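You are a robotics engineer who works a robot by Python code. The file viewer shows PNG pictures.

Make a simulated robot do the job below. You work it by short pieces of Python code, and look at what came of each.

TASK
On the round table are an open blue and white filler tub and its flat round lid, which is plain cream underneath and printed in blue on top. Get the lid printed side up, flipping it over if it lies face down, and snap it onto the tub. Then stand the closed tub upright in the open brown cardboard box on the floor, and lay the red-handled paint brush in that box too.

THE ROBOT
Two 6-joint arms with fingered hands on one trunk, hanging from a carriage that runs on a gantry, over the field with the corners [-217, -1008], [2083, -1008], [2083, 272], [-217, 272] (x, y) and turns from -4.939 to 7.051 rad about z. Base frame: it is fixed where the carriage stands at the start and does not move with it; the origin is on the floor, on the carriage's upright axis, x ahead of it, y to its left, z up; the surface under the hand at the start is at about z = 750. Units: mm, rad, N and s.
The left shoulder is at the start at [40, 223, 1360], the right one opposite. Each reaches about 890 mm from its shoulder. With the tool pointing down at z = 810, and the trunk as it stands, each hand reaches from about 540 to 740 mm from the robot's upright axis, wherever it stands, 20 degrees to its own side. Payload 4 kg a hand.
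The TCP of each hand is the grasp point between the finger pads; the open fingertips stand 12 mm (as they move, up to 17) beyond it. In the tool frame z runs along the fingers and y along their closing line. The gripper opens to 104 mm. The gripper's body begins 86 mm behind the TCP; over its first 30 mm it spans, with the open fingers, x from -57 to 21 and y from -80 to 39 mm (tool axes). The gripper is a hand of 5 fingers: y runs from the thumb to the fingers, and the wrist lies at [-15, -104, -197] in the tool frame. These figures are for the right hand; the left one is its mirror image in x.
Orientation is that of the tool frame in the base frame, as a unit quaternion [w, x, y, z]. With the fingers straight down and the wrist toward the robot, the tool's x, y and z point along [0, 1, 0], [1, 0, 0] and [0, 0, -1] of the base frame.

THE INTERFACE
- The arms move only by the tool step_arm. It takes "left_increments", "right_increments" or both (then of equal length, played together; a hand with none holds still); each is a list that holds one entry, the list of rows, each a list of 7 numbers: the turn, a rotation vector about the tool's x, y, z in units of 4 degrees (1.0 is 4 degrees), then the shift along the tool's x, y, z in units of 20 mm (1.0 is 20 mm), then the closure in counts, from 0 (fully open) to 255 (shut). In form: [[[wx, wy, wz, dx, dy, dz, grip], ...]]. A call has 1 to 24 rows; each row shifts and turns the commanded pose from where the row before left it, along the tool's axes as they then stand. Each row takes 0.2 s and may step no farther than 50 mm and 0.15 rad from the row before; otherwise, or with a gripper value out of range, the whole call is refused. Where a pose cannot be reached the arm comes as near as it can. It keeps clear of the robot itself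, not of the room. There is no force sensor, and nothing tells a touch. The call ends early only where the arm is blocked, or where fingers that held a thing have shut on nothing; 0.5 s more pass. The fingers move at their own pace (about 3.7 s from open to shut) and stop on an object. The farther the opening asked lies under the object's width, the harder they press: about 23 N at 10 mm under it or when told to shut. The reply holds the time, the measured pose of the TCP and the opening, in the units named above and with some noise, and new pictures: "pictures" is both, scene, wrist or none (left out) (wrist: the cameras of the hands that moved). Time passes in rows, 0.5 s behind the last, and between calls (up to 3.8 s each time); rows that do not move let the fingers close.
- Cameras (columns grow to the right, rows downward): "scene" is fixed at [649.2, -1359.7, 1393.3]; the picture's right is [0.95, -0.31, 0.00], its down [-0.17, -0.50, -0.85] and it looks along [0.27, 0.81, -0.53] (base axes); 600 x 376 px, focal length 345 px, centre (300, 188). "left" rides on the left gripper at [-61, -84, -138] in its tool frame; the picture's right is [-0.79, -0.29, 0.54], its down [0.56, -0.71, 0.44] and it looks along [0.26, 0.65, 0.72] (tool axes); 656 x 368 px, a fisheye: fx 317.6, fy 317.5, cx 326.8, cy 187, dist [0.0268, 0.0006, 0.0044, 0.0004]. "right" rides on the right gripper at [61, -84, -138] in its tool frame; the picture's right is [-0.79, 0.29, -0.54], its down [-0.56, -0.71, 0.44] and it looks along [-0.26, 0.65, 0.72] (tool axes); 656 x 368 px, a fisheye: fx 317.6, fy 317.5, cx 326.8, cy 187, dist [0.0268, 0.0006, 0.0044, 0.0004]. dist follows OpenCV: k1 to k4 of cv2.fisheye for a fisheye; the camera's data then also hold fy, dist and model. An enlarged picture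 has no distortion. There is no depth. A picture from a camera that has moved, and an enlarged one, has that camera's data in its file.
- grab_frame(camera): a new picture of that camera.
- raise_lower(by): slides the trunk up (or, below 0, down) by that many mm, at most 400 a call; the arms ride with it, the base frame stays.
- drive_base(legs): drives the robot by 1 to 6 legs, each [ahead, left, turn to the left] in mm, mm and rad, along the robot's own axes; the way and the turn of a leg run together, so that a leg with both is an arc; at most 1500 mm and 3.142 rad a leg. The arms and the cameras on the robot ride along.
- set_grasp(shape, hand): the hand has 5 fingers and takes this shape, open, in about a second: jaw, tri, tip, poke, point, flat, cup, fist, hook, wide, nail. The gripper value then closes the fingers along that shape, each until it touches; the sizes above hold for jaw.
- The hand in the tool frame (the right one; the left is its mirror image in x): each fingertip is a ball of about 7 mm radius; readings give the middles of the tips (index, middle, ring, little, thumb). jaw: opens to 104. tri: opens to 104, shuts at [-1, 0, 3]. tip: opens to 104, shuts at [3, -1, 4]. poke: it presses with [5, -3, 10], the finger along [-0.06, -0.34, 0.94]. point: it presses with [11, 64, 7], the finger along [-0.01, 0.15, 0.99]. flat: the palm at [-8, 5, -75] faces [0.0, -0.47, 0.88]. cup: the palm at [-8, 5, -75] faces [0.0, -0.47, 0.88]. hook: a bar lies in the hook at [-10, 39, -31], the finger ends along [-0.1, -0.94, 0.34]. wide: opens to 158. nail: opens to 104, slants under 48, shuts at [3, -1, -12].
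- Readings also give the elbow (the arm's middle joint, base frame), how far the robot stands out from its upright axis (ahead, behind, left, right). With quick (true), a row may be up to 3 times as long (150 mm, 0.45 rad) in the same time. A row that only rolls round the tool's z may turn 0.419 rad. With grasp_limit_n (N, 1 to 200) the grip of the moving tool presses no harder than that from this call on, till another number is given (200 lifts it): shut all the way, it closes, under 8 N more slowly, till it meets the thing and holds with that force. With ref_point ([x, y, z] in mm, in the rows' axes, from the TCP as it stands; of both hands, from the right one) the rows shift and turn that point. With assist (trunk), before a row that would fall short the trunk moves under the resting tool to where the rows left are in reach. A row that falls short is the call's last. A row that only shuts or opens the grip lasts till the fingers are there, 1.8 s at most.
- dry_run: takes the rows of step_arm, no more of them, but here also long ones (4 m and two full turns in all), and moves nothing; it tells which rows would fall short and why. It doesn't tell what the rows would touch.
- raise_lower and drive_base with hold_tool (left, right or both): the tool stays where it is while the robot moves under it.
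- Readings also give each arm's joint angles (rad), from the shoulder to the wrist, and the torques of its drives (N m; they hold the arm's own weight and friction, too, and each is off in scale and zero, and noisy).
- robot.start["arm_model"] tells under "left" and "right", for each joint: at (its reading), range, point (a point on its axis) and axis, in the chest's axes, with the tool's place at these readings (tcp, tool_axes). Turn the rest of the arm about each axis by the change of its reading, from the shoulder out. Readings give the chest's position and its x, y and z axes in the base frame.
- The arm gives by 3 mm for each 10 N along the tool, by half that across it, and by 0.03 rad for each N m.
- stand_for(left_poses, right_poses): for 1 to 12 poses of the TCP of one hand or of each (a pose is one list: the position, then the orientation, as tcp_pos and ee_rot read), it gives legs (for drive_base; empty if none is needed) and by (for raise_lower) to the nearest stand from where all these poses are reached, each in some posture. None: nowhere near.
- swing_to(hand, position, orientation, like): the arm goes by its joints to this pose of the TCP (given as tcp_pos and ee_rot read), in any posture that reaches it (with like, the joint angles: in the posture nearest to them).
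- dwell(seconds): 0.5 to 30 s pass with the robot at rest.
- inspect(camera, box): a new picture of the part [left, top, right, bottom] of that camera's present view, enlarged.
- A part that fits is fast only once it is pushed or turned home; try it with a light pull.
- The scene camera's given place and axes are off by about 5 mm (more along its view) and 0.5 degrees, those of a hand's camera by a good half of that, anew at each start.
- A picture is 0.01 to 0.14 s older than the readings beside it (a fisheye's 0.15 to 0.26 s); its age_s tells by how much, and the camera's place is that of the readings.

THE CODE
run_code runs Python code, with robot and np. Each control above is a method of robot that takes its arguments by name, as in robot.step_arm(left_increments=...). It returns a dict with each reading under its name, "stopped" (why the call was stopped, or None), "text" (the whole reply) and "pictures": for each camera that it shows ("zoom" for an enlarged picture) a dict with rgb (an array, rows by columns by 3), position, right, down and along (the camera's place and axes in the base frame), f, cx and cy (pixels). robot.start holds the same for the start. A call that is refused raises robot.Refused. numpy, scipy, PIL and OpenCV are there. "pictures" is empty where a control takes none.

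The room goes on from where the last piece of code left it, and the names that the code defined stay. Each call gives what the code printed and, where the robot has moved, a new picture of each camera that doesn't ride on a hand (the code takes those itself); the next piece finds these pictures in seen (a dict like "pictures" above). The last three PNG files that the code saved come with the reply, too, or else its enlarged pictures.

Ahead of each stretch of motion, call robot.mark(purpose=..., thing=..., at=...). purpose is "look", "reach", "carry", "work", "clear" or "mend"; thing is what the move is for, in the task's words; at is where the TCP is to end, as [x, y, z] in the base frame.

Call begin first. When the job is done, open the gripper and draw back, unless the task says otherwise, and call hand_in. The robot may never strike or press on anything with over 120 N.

Request:
begin()

```text
The code runs in /workdir/runs/start0.
time_s: 0.0
left_tcp_pos: [527.0, 333.8, 1136.2]
left_ee_rot: [0.0, 0.707, 0.707, 0.0]
left_opening: 103.6
left_shape: jaw
left_fingertips: [[-11.0, 57.6, 3.1], [10.6, 59.9, 4.1], [31.3, 60.2, -0.6], [54.5, 56.0, -17.8], [-0.4, -58.9, 1.8]]
left_joint angles: [0.499, 0.3, 0.0, 2.094, 0.316, -1.923, 0.157]
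left_joint torques: [15.34, 5.74, 0.92, 1.89, -0.53, 0.81, -0.05]
left_elbow: [225.5, 324.7, 1085.6]
right_tcp_pos: [593.9, -207.6, 1030.0]
right_ee_rot: [0.0, 0.707, 0.707, 0.0]
right_opening: 103.6
right_shape: jaw
right_fingertips: [[11.1, 58.6, 3.0], [-10.0, 59.1, 3.8], [-30.8, 58.6, 0.0], [-55.0, 55.2, -17.3], [-0.6, -59.0, 2.7]]
right_joint angles: [0.475, -0.192, 0.0, 1.716, -0.19, -1.541, -0.028]
right_joint torques: [16.13, -2.56, 1.03, 6.42, -0.63, 0.62, -0.03]
right_elbow: [217.4, -159.2, 1071.8]
trunk travel left (down, up): [-613.0, 187.0]
robot x, y, heading: [1.4, -3.9, -0.001]
stands out: [669.0, 94.0, 396.0, 288.0]
chest position: [0.8, -0.1, 1360.5]
chest axes: [[1.0, 0.0, 0.0], [0.0, 1.0, 0.0], [0.0, 0.0, 1.0]]
at 0 s; pictures: scene
```

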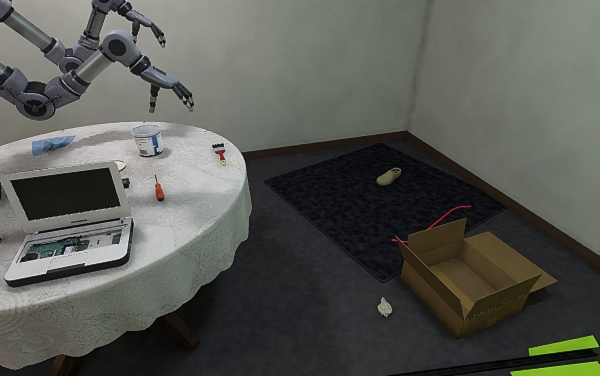

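```python
from PIL import Image
import json
print(robot.start.keys())
print(json.dumps(robot.start['arm_model']))
def save(p,name,scale=1):
    im=Image.fromarray(np.asarray(p['rgb']).astype(np.uint8))
    if scale!=1: im=im.resize((int(im.width*scale),int(im.height*scale)),Image.LANCZOS)
    im.save(name)
z=robot.inspect(camera='scene',box=[90,100,250,220]); Z1=z['pictures']['zoom']; save(Z1,'z1.png')
print({k:v for k,v in Z1.items() if k!='rgb'},Z1['rgb'].shape)
l=robot.grab_frame(camera='left'); L0=l['pictures']['left']; save(L0,'l.png',1.5)
r=robot.grab_frame(camera='right'); R0=r['pictures']['right']; save(R0,'r.png',1.5)
print({k:v for k,v in R0.items() if k!='rgb'})
print(r['text'])
```

```text
dict_keys(['stopped', 'text', 'time_s', 'left_tcp_pos', 'left_ee_rot', 'left_opening', 'left_shape', 'left_fingertips', 'left_joint angles', 'left_joint torques', 'left_elbow', 'right_tcp_pos', 'right_ee_rot', 'right_opening', 'right_shape', 'right_fingertips', 'right_joint angles', 'right_joint torques', 'right_elbow', 'trunk travel left (down, up)', 'robot x, y, heading', 'stands out', 'chest position', 'chest axes', 'pictures', 'arm_model'])
{"left": {"at": [0.49969, 0.29985, 0.0, 2.09387, 0.3166, -1.92423, 0.15795], "range": [[-1.15192, 2.96706], [-0.40143, 2.56563], [0.0, 0.0], [0.03491, 2.51327], [-2.86234, 2.86234], [-2.00713, 2.00713], [-3.00197, 3.00197]], "point": [[40.0, 152.4, 0.0], [40.0, 223.0, 0.0], [87.3, 253.5, -86.6], [224.1, 324.6, -274.1], [301.9, 317.8, -206.4], [421.5, 348.6, -25.3], [454.6, 348.6, -69.2]], "axis": [[0.0, -1.0, 0.0], [0.8777, 0.0, 0.4792], [0.0, 0.0, 0.0], [0.1415, -0.9554, -0.2592], [-0.5317, 0.1475, -0.834], [-0.1255, -0.9876, -0.0947], [-0.6018, -0.0001, 0.7986]], "slides": [false, false, false, false, false, false, false], "tcp":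 [525.9, 333.6, -222.5], "tool_axes": [[0.0, 1.0, 0.0001], [1.0, 0.0, 0.0], [0.0, 0.0001, -1.0]]}, "right": {"at": [0.47421, -0.19268, 0.0, 1.71566, -0.18989, -1.54147, -0.0274], "range": [[-1.15192, 2.96706], [-0.40143, 2.56563], [0.0, 0.0], [0.03491, 2.51327], [-2.86234, 2.86234], [-2.00713, 2.00713], [-3.00197, 3.00197]], "point": [[40.0, -152.3, 0.0], [40.0, -223.0, 0.0], [86.3, -203.2, -90.1], [221.2, -157.1, -286.6], [319.1, -154.1, -253.7], [489.0, -222.4, -133.3], [522.1, -222.4, -177.3]], "axis": [[0.0, -1.0, 0.0], [-0.8896, 0.0, -0.4567], [0.0, 0.0, 0.0], [0.0874, -0.9815, -0.1704], [0.8156, -0.0277, 0.578], [-0.0221, -0.9996, -0.0167], [0.6018, 0.0, -0.7986]], "slides": [false, false, false, false, false, false, false], "tcp": [593.5, -207.4, -330.6], "tool_axes": [[0.0002, 1.0, 0.0002], [1.0, -0.0002, 0.0], [0.0, 0.0002, -1.0]]}}
{'position': array([  649.2, -1359.7,  1393.3]), 'right': array([ 0.9492, -0.3145,  0.    ]), 'down': array([-0.1664, -0.5022, -0.8486]), 'along': array([ 0.2669,  0.8055, -0.5291]), 'f': 1080.4, 'cx': 707.3, 'cy': 275.7, 'age_s': 0.046} (376, 600, 3)
{'position': array([ 510.6, -146.8, 1166.2]), 'right': array([ 0.2888, -0.7888,  0.5426]), 'down': array([-0.7063, -0.5581, -0.4353]), 'along': array([ 0.6462, -0.2575, -0.7183]), 'f': 317.6, 'cx': 326.8, 'cy': 187.0, 'fy': 317.5, 'dist': array([0.0268, 0.0006, 0.0044, 0.0004]), 'model': 'fisheye', 'age_s': 0.243}
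taken
at 0 s; pictures: z1.png, l.png, r.png
```

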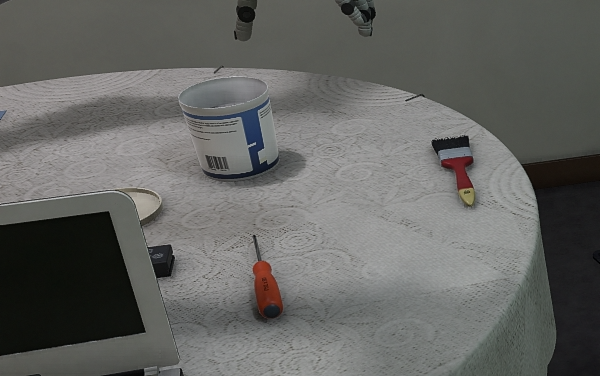

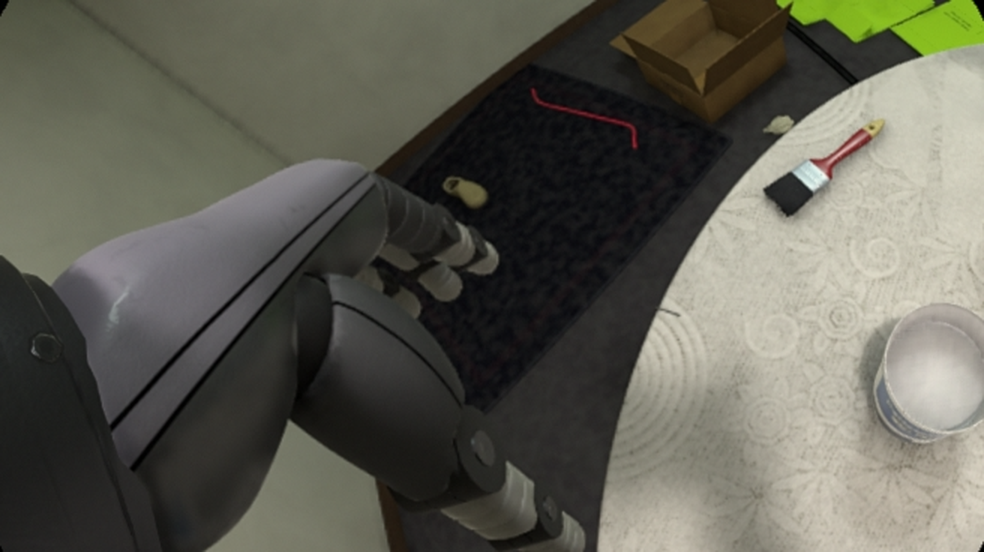

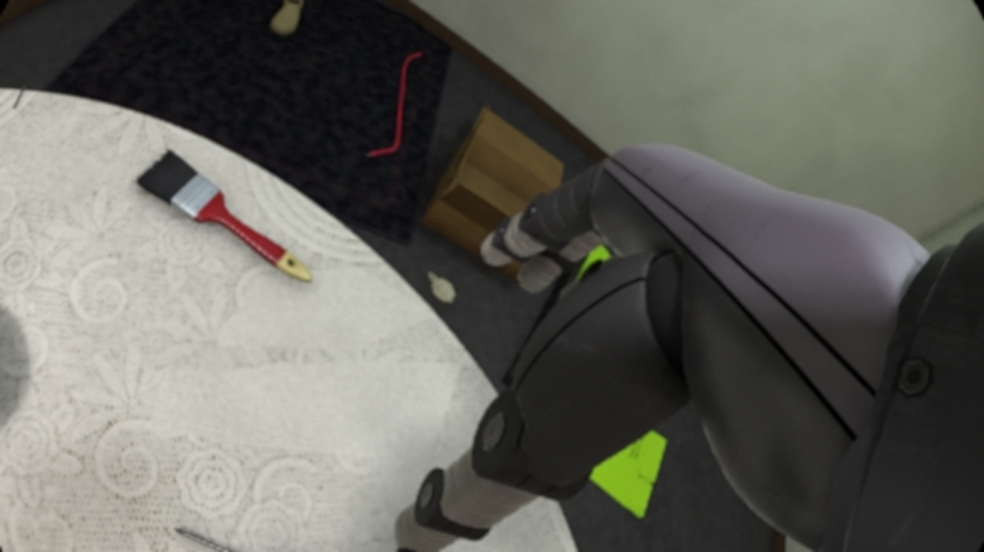

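```python
import cv2
from scipy.spatial.transform import Rotation as Rot
def ray(p,u,v):
    if p.get('model')=='fisheye':
        K=np.array([[p['f'],0,p['cx']],[0,p['fy'],p['cy']],[0,0,1.]])
        xd=(u-p['cx'])/p['f']; yd=(v-p['cy'])/p['fy']; td=np.hypot(xd,yd); k=p['dist']; t=td
        for _ in range(30): t=td/(1+k[0]*t**2+k[1]*t**4+k[2]*t**6+k[3]*t**8)
        s=np.sin(t)/max(td,1e-9); c=np.array([xd*s,yd*s,np.cos(t)])
    else:
        c=np.array([(u-p['cx'])/p['f'],(v-p['cy'])/p['f'],1.])
    d=c[0]*np.array(p['right'])+c[1]*np.array(p['down'])+c[2]*np.array(p['along'])
    return np.array(p['position'],float),d/np.linalg.norm(d)
def onz(p,u,v,z):
    o,d=ray(p,u,v); return o+d*(z-o[2])/d[2]
def proj(p,X):
    X=np.atleast_2d(X)-np.array(p['position'])
    x=X@p['right'];y=X@p['down'];w=X@p['along']
    if p.get('model')=='fisheye':
        r=np.hypot(x,y);t=np.arctan2(r,w);k=p['dist'];td=t*(1+k[0]*t**2+k[1]*t**4+k[2]*t**6+k[3]*t**8)
        return np.stack([p['cx']+p['f']*td*x/r,p['cy']+p['fy']*td*y/r],1)
    return np.stack([p['cx']+p['f']*x/w,p['cy']+p['f']*y/w],1)
def tri(*obs):
    A=np.zeros((3,3));b=np.zeros(3);rs=[]
    for p,u,v in obs:
        o,d=ray(p,u,v);M=np.eye(3)-np.outer(d,d);A+=M;b+=M@o;rs.append((o,M))
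    X=np.linalg.solve(A,b)
    return X,[float(np.linalg.norm(M@(X-o))) for o,M in rs]
np.set_printoptions(precision=3,suppress=True,linewidth=160)
def zoom(cam,box,name=None,scale=1.6):
    p=robot.inspect(camera=cam,box=box)['pictures']['zoom']
    if name: save(p,name,scale)
    return p
S0=robot.start['pictures']['scene']
Zlid=zoom('scene',[95,150,155,195],'a.png',2)
Ztub=zoom('scene',[117,118,177,162],'b.png',2)
Zbox=zoom('scene',[380,200,580,345],'c.png',2)
```

```text
at 0 s; pictures: a.png, b.png, c.png
```

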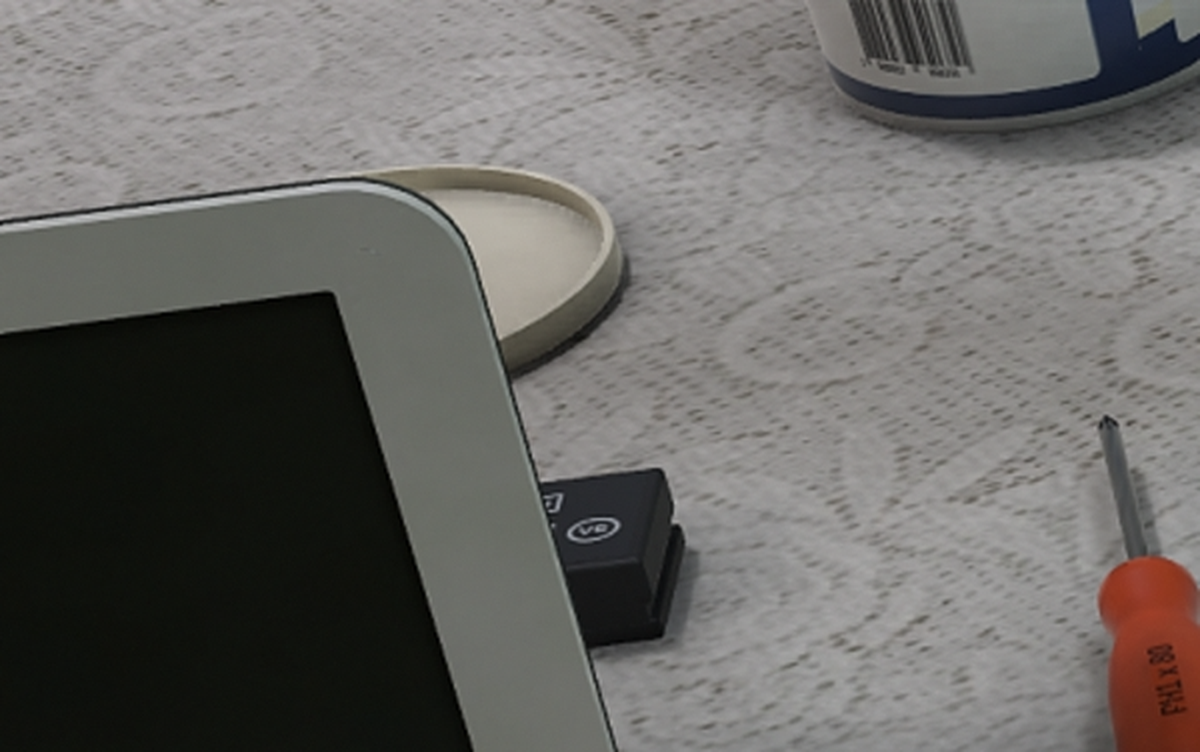

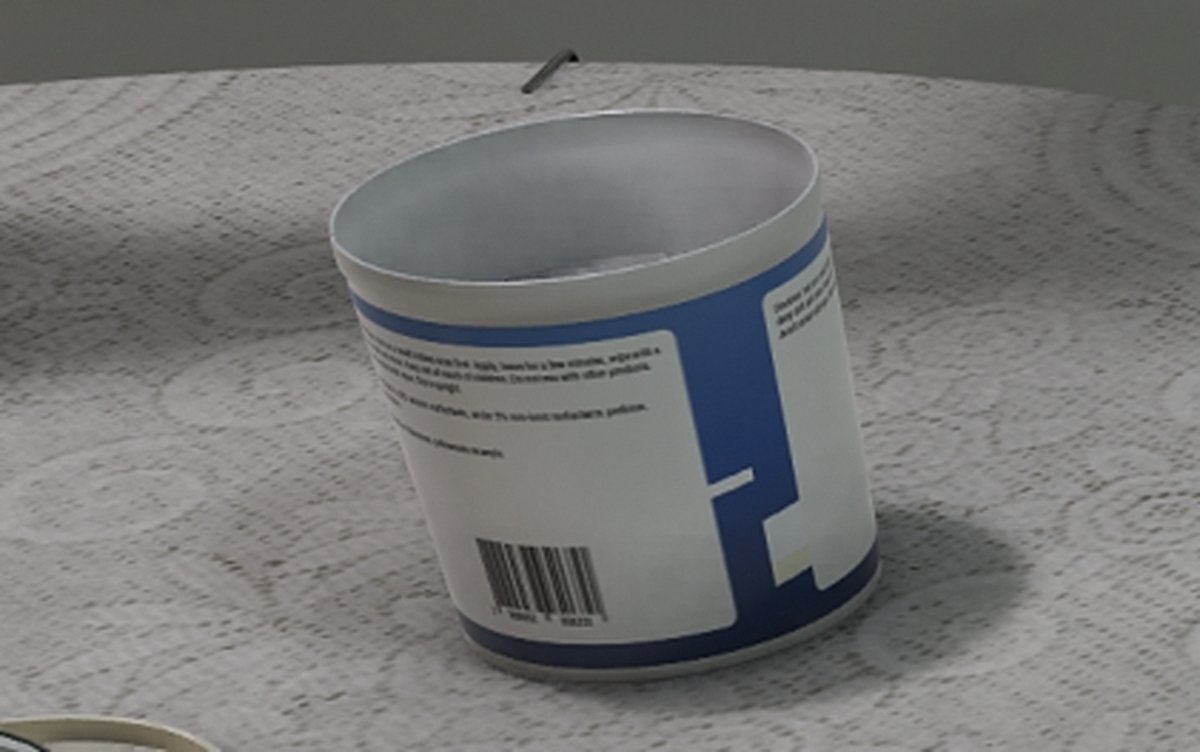

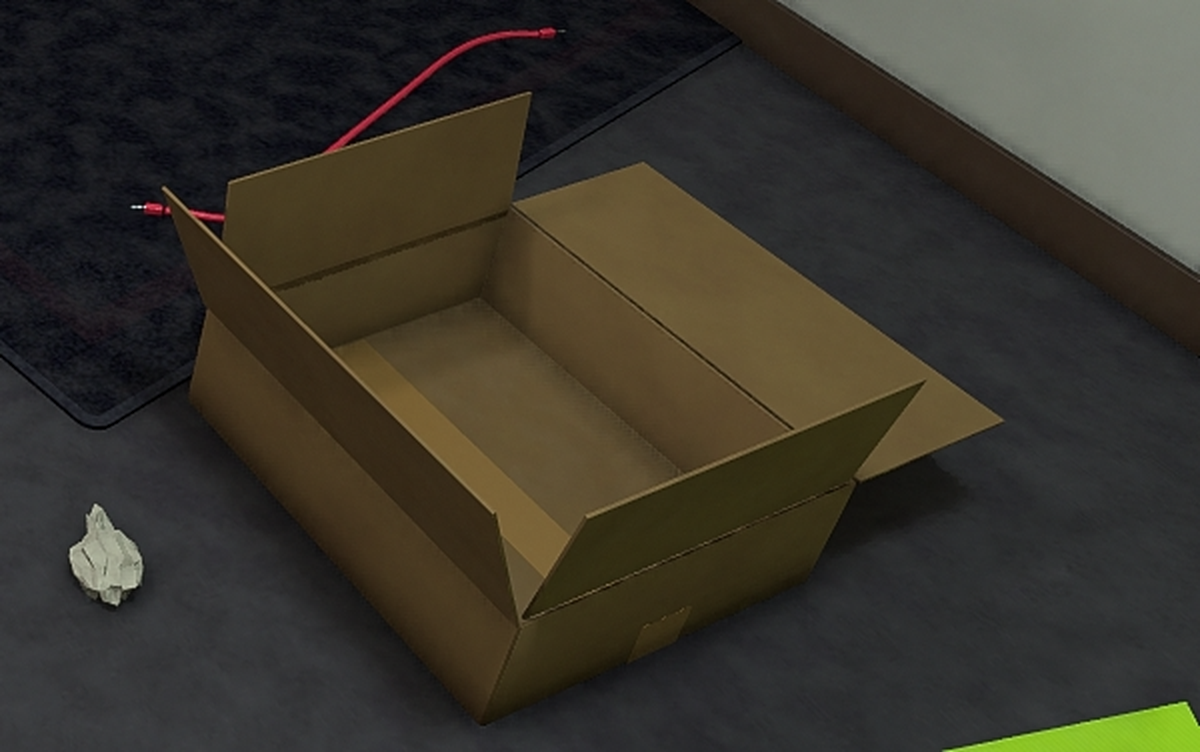

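```python
ZLt=zoom('left',[560,190,656,305],'a.png',2)
Zlap=zoom('scene',[0,120,200,300],'b.png',2)
Zbr=zoom('scene',[195,135,245,172],'c.png',2)
print(ZLt['rgb'].shape)
```

```text
(656, 656, 3)
at 0 s; pictures: a.png, b.png, c.png
```

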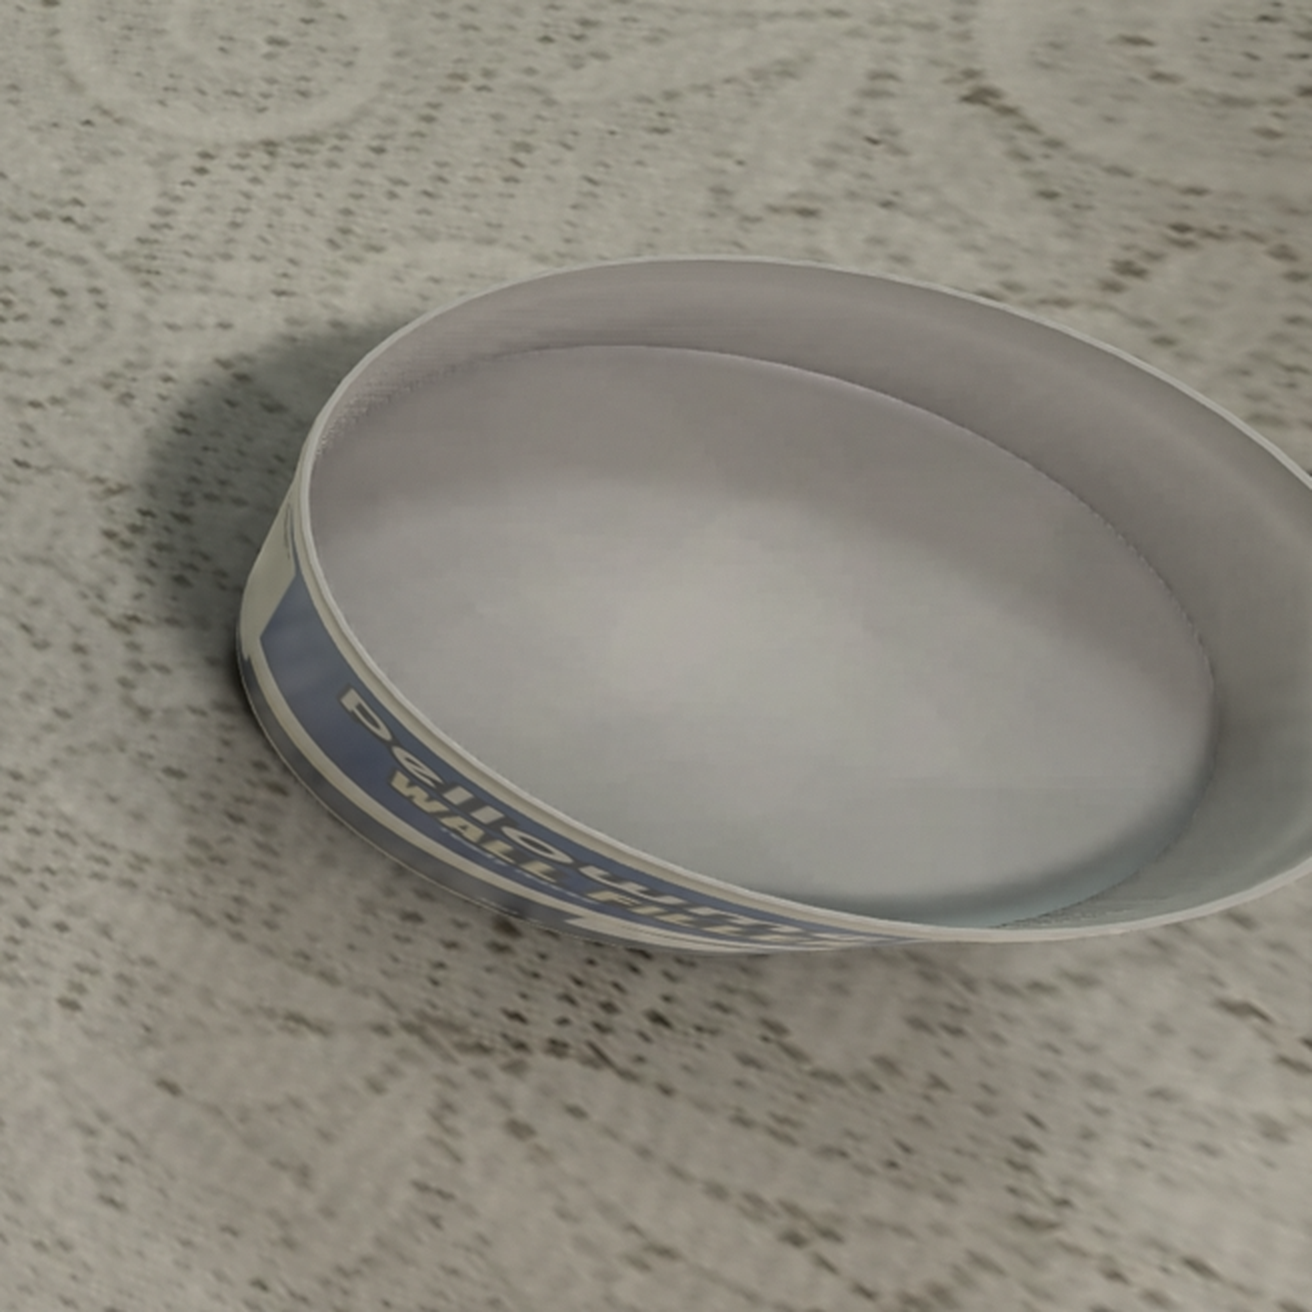

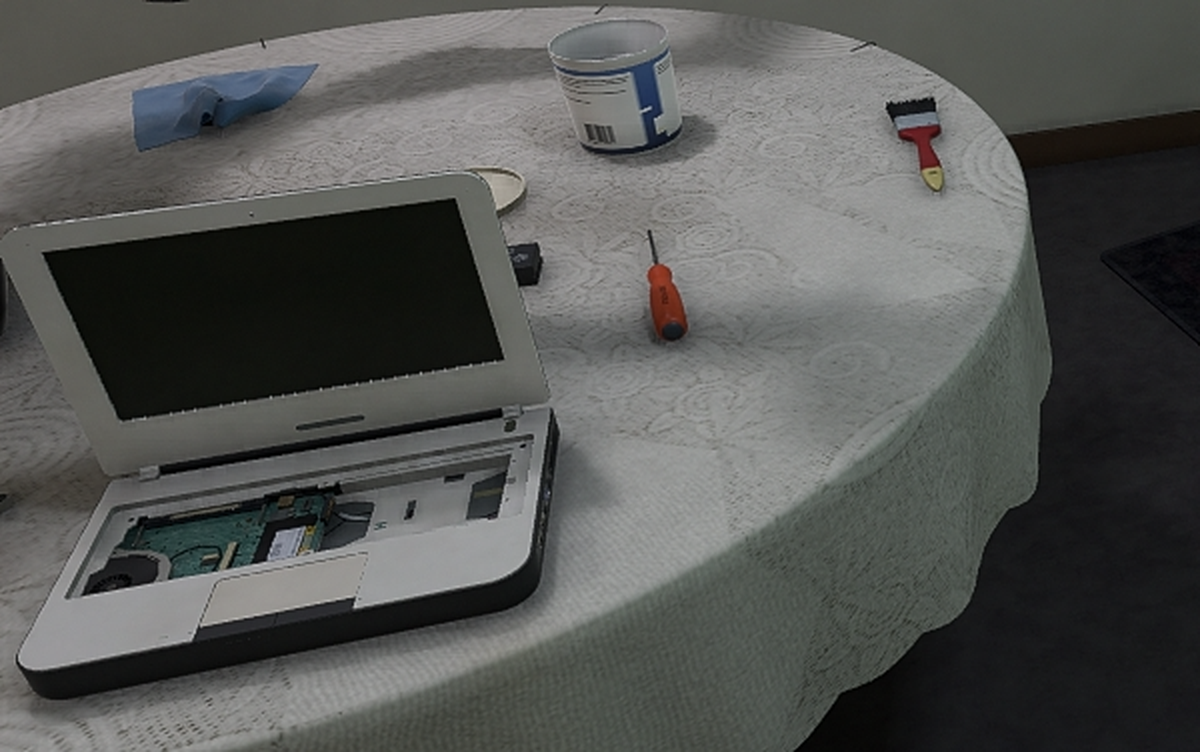

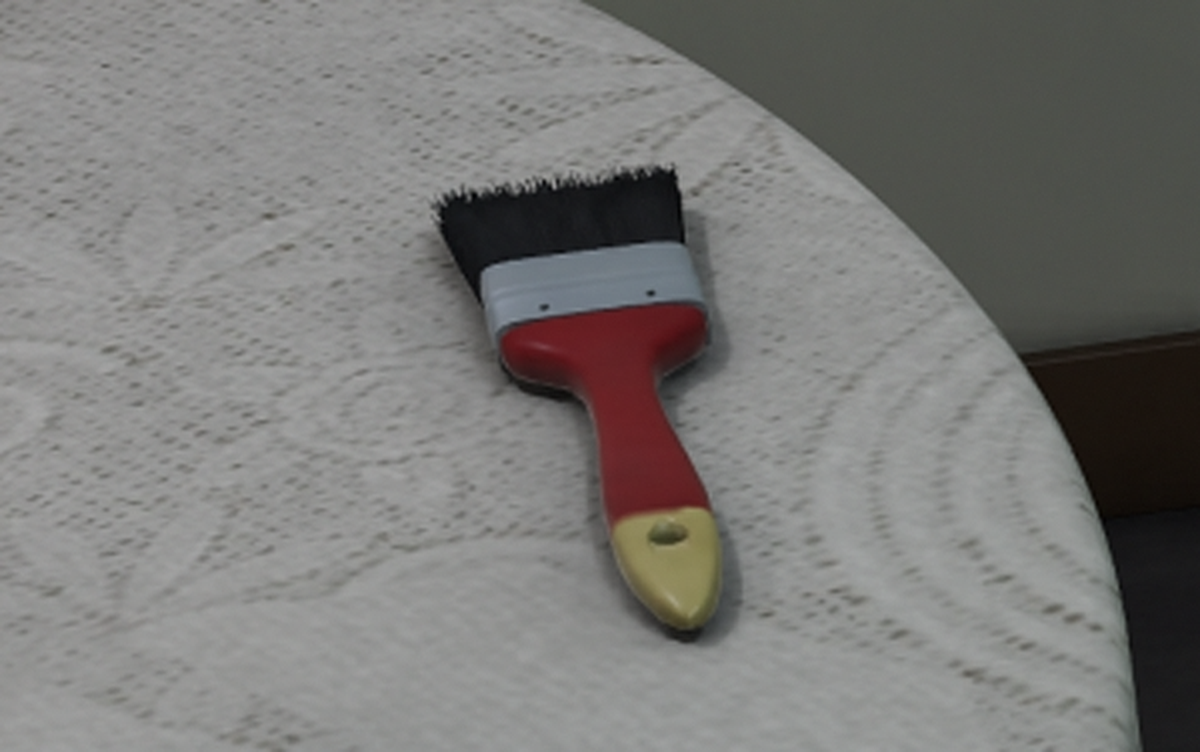

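```python
ZLb=zoom('left',[495,65,605,155],'a.png',2)
ZRb=zoom('right',[80,90,220,200],'b.png',2)
Zh=zoom('scene',[60,0,220,125],'c.png',2)
```

```text
at 0 s; pictures: a.png, b.png, c.png
```

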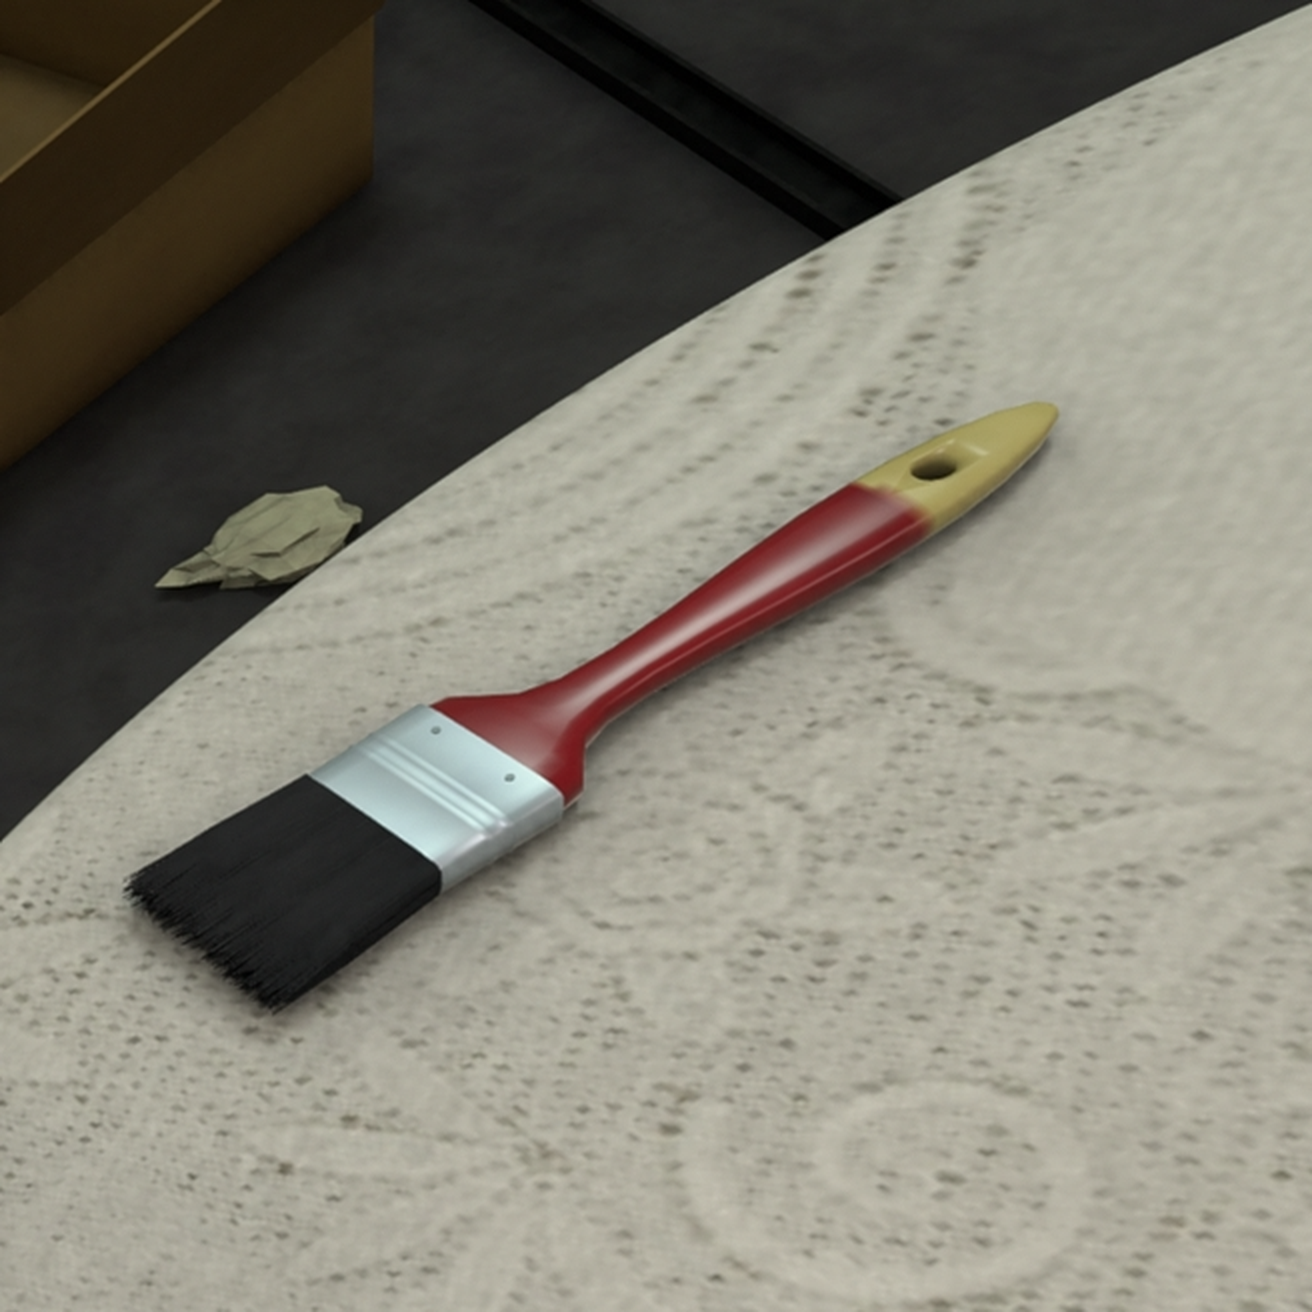

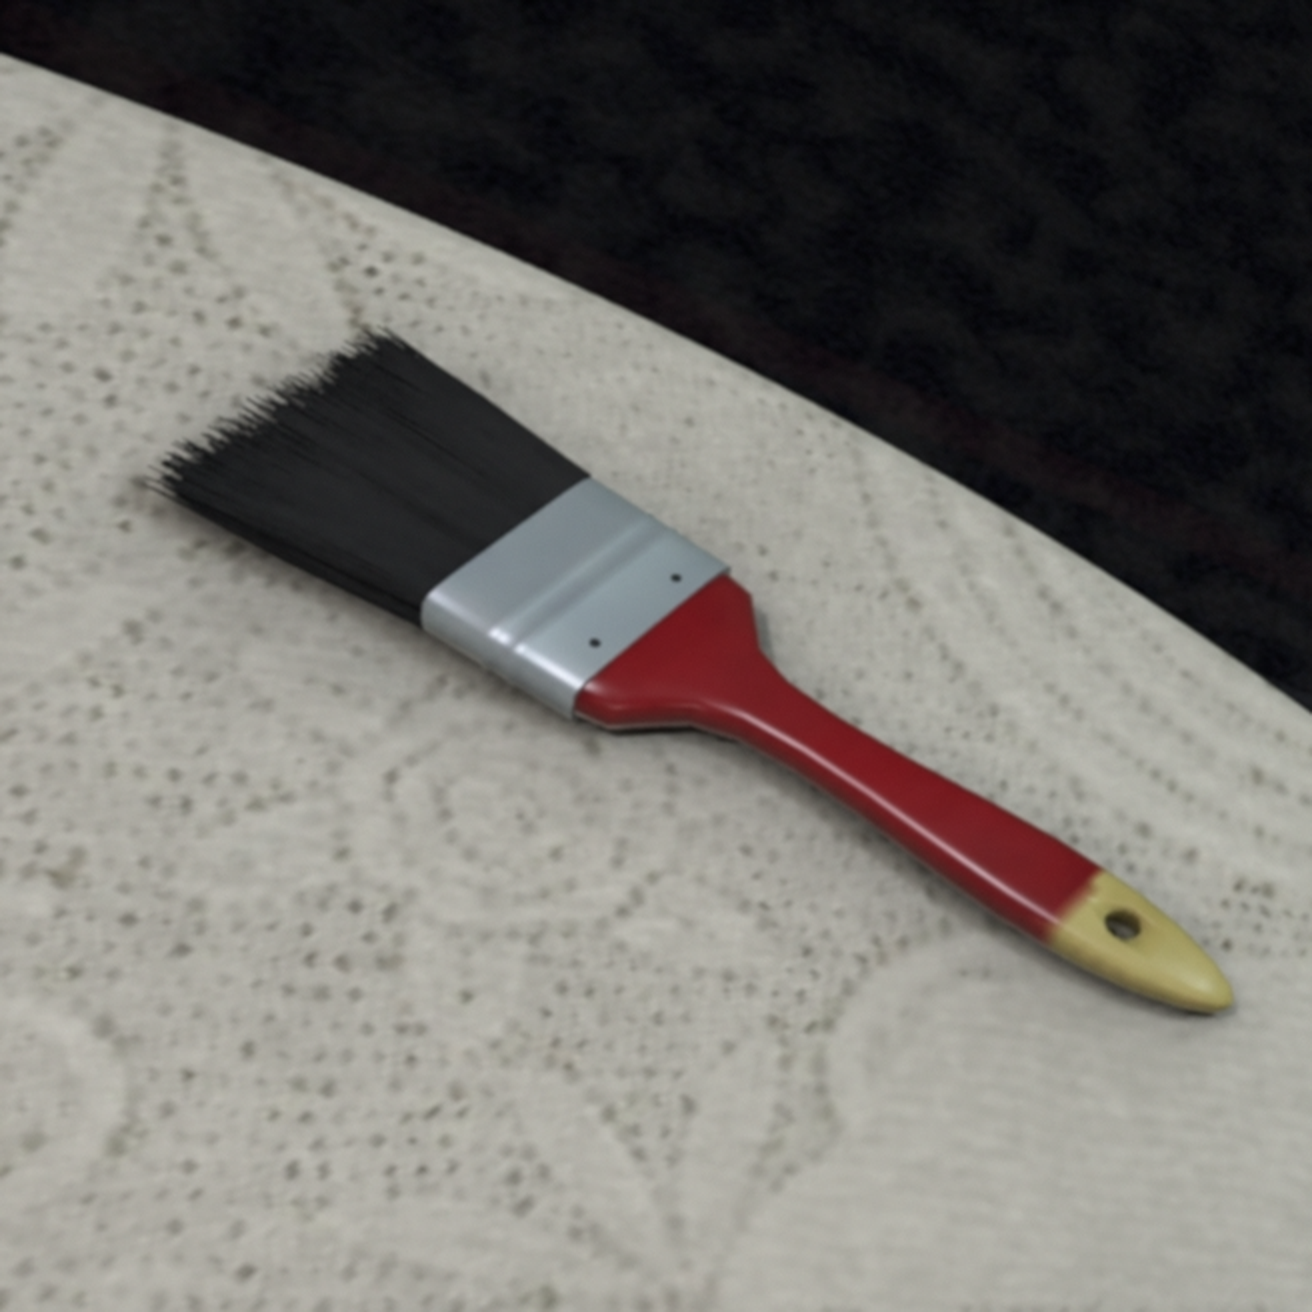

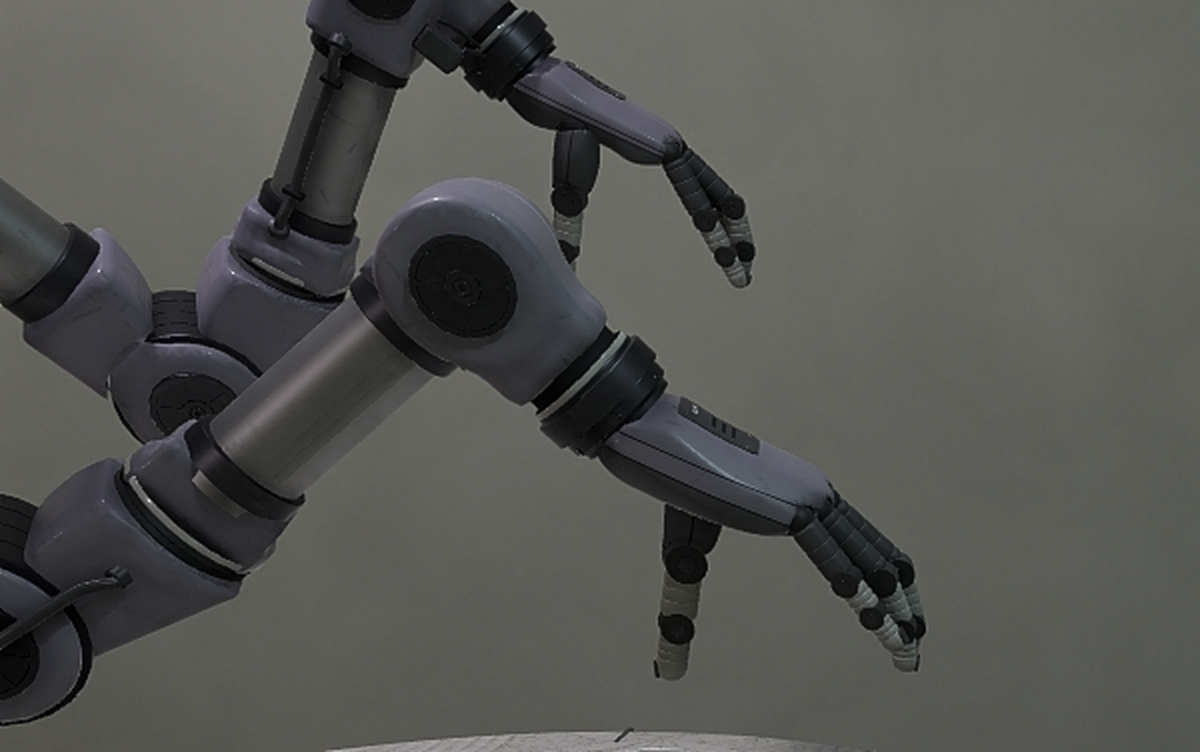

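```python
def h(p,u,v,s=2): return (p,(u+.5)/s-.5,(v+.5)/s-.5)
print({k:v for k,v in ZLt.items() if k!='rgb'})
for nm,a,b,c in [('hole',(667,533),(933,467),(1123,925)),('rivet near',(544,307),(510,777),(595,643)),('rivet far',(651,293),(435,731),(676,578))]:
    print(nm,tri(h(Zbr,*a),h(ZLb,*b),h(ZRb,*c)),tri(h(ZLb,*b),h(ZRb,*c)))
from scipy.optimize import least_squares
tubS=[(331,236),(345,197),(400,160),(480,131),(560,116),(650,110),(730,115),(790,135),(818,168),(800,203),(740,238),(660,263),(560,279),(470,283),(400,275),(350,257)]
tubL=[(300,490),(315,422),(370,353),(470,295),(590,264),(700,256),(850,267),(1000,305),(1150,367),(1280,450),(1280,882),(1150,924),(1000,941)]
def fitc(obs,x0,zfix=None):
    def f(x):
        z=x[3] if zfix is None else zfix
        return [np.linalg.norm(onz(*o,z)[:2]-x[:2])-x[2] for o in obs]
    r=least_squares(f,x0 if zfix is None else x0[:3]); return r.x,np.abs(r.fun).max()
oS=[h(Ztub,*q) for q in tubS]; oL=[h(ZLt,*q) for q in tubL]
print('tub',fitc(oS+oL,[500,0,50,840]))
for z in (830,840,850): print(z,fitc(oS,[500,0,50],z),fitc(oL,[500,0,50],z))
bS=[(468,648),(510,671),(570,682),(640,681),(720,670),(800,644),(860,610),(881,575)]
bL=[(238,640),(258,720),(330,810),(430,878),(550,928),(680,952)]
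for z in (745,750,755): print('bottom',z,fitc([h(Ztub,*q) for q in bS],[500,0,50],z),fitc([h(ZLt,*q) for q in bL],[500,0,50],z))
lidS=[(370,172),(430,165),(490,165),(550,176),(595,200),(614,235),(600,272),(560,308),(505,342)]
for z in (758,760,762): print('lid',z,fitc([h(Zlid,*q) for q in lidS],[400,-100,50],z))
for nm,q,z in [('black top',(662,468),770),('black bot',(662,636),750),('black bot2',(685,545),750),('sd tip',(1107,420),753)]: print(nm,onz(*h(Zlid,*q),z))
for nm,q,z in [('sd end',(675,335),760),('lap back r',(558,440),750),('lap front r',(530,603),750),('lap fl',(35,697),750),('cloth',(318,66),755),('cloth',(138,152),750),('edge',(1027,200),750),('edge',(940,75),750),('edge',(600,8),750),('edge',(260,42),750),('edge',(830,480),750)]: print(nm,onz(*h(Zlap,*q),z))
for z in (900,920,940,960): print('lap top',onz(*h(Zlap,480,172),z),onz(*h(Zlap,5,230),z))
for nm,q in [('b1',(483,724)),('b2',(189,398)),('b3',(808,579)),('b4in',(480,297))]: print(nm,onz(*h(Zbox,*q),0))
```

```text
{'position': array([ 441.4,  273.3, 1275.1]), 'right': array([-0.288, -0.789, -0.542]), 'down': array([-0.706,  0.558, -0.436]), 'along': array([ 0.647,  0.257, -0.718]), 'f': 819.8, 'cx': -724.3, 'cy': 75.8, 'age_s': 0.226}
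hole (array([ 744.161, -100.794,  757.946]), [2.0459752522310364, 2.218161096436889, 3.5565990753615315]) (array([741.56 , -98.994, 763.801]), [1.8934400922732149, 1.8934400922734516])
rivet near (array([733.193,   6.578, 759.967]), [2.40502685000322, 2.4256441396318262, 4.085049652602075]) (array([730.684,   7.416, 765.891]), [2.233592449343102, 2.2335924493431762])
rivet far (array([755.327,   6.786, 759.754]), [2.409373789445892, 2.339116551682916, 4.08610043671915]) (array([752.711,   7.611, 765.521]), [2.25606226448608, 2.2560622644859576])
tub (array([464.449,  91.03 ,  54.565, 852.418]), np.float64(3.4191549478924586))
830 (array([459.12 , 151.372,  56.651]), np.float64(1.3341644585548096)) (array([462.992,  80.948,  58.29 ]), np.float64(0.5081209289857185))
840 (array([462.495, 124.546,  55.645]), np.float64(1.3104796195181265)) (array([462.507,  85.269,  56.98 ]), np.float64(0.49670503046676373))
850 (array([465.869,  97.721,  54.64 ]), np.float64(1.286794780195521)) (array([ -55363.214, -689611.302,  691945.732]), np.float64(53.60956120514311))
bottom 745 (array([  58893.349, -508289.684,  511699.239]), np.float64(21.68464578659041)) (array([462.01 ,  89.703,  49.445]), np.float64(0.22558219480913522))
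bottom 750 (array([  57048.395, -492154.784,  495448.142]), np.float64(21.51655653526541)) (array([461.815,  91.434,  48.979]), np.float64(0.22345445949139275))
bottom 755 (array([  88840.173, -768486.056,  773591.154]), np.float64(21.347166443243623)) (array([461.621,  93.166,  48.513]), np.float64(0.2213267298361501))
lid 758 (array([1119277.141,  447715.583, 1205167.814]), np.float64(20.54388394765556))
lid 760 (array([805166.959, 322022.886, 866843.472]), np.float64(20.479272021679208))
lid 762 (array([489079.352, 195535.67 , 526388.061]), np.float64(20.41439616342541))
black top [ 402.238 -153.27   770.   ]
black bot [ 400.333 -190.575  750.   ]
black bot2 [ 401.869 -151.871  750.   ]
sd tip [ 488.052 -128.634  753.   ]
sd end [ 512.798 -323.619  760.   ]
lap back r [ 431.984 -423.597  750.   ]
lap front r [ 427.626 -594.52   750.   ]
lap fl [ 162.722 -586.66   750.   ]
cloth [131.854 371.576 755.   ]
cloth [  3.043 202.455 750.   ]
edge [ 819.858 -172.626  750.   ]
edge [782.83  142.041 750.   ]
edge [417.312 475.29  750.   ]
edge [ 49.687 484.024 750.   ]
edge [ 614.266 -531.048  750.   ]
lap top [ 404.035 -279.298  900.   ] [ 103.593 -270.711  900.   ]
lap top [ 413.975 -323.101  920.   ] [ 125.714 -314.862  920.   ]
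lap top [ 423.915 -366.904  940.   ] [ 147.834 -359.013  940.   ]
lap top [ 433.854 -410.707  960.   ] [ 169.955 -403.165  960.   ]
b1 [1617.733 -677.984    0.   ]
b2 [1583.831 -269.727    0.   ]
b3 [2008.791 -649.169    0.   ]
b4in [1974.366 -240.478    0.   ]
at 0 s; pictures: none, as the robot has not moved
```

```python
def circ(P):
    P=np.array(P)[:,:2];A=np.c_[2*P,np.ones(len(P))];s=np.linalg.lstsq(A,(P**2).sum(1),rcond=None)[0]
    r=np.sqrt(s[2]+s[0]**2+s[1]**2);return np.array([s[0],s[1],r]),float(np.abs(np.linalg.norm(P-s[:2],axis=1)-r).max())
for z in (745,750,755): print('bottom',z,circ([onz(*h(Ztub,*q),z) for q in bS]))
for z in (850,853,856): print('top',z,circ([onz(*o,z) for o in oL]),circ([onz(*o,z) for o in oS]))
for z in (756,758,760,762): print('lid',z,circ([onz(*h(Zlid,*q),z) for q in lidS]))
def topview(p,x0,x1,y0,y1,z,res=1):
    xs=np.arange(x1,x0,-res);ys=np.arange(y1,y0,-res)
    X,Y=np.meshgrid(xs,ys,indexing='ij');P=np.c_[X.ravel(),Y.ravel(),np.full(X.size,z)]
    uv=proj(p,P).reshape(*X.shape,2).astype(np.float32)
    return cv2.remap(np.asarray(p['rgb']).astype(np.uint8),uv[...,0],uv[...,1],cv2.INTER_CUBIC)
Image.fromarray(topview(Zlap,-100,900,-700,550,750)).save('a.png')
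Zl2=zoom('scene',[0,110,130,190],'b.png',2)
Zf=zoom('scene',[135,65,205,118],'c.png',2)
```

```text
bottom 745 (array([465.639,  95.555,  49.438]), 0.6210120165867252)
bottom 750 (array([467.055,  84.331,  49.056]), 0.616222474580546)
bottom 755 (array([468.471,  73.107,  48.675]), 0.61143293257512)
top 850 (array([462.02 ,  89.591,  55.672]), 0.48299331480064467) (array([465.88 ,  97.722,  54.645]), 1.302798633976984)
top 853 (array([461.875,  90.887,  55.279]), 0.47958475223894226) (array([466.892,  89.674,  54.344]), 1.2956048260060982)
top 856 (array([461.729,  92.184,  54.886]), 0.47617618967752406) (array([467.905,  81.627,  54.042]), 1.2884110180445631)
lid 756 (array([318.397,  -9.69 ,  58.547]), 0.6316770491788759)
lid 758 (array([319.435, -13.926,  58.364]), 0.6296946948060622)
lid 760 (array([320.473, -18.163,  58.18 ]), 0.62771234099597)
lid 762 (array([321.511, -22.399,  57.996]), 0.6257299866958732)
at 0 s; pictures: a.png, b.png, c.png
```

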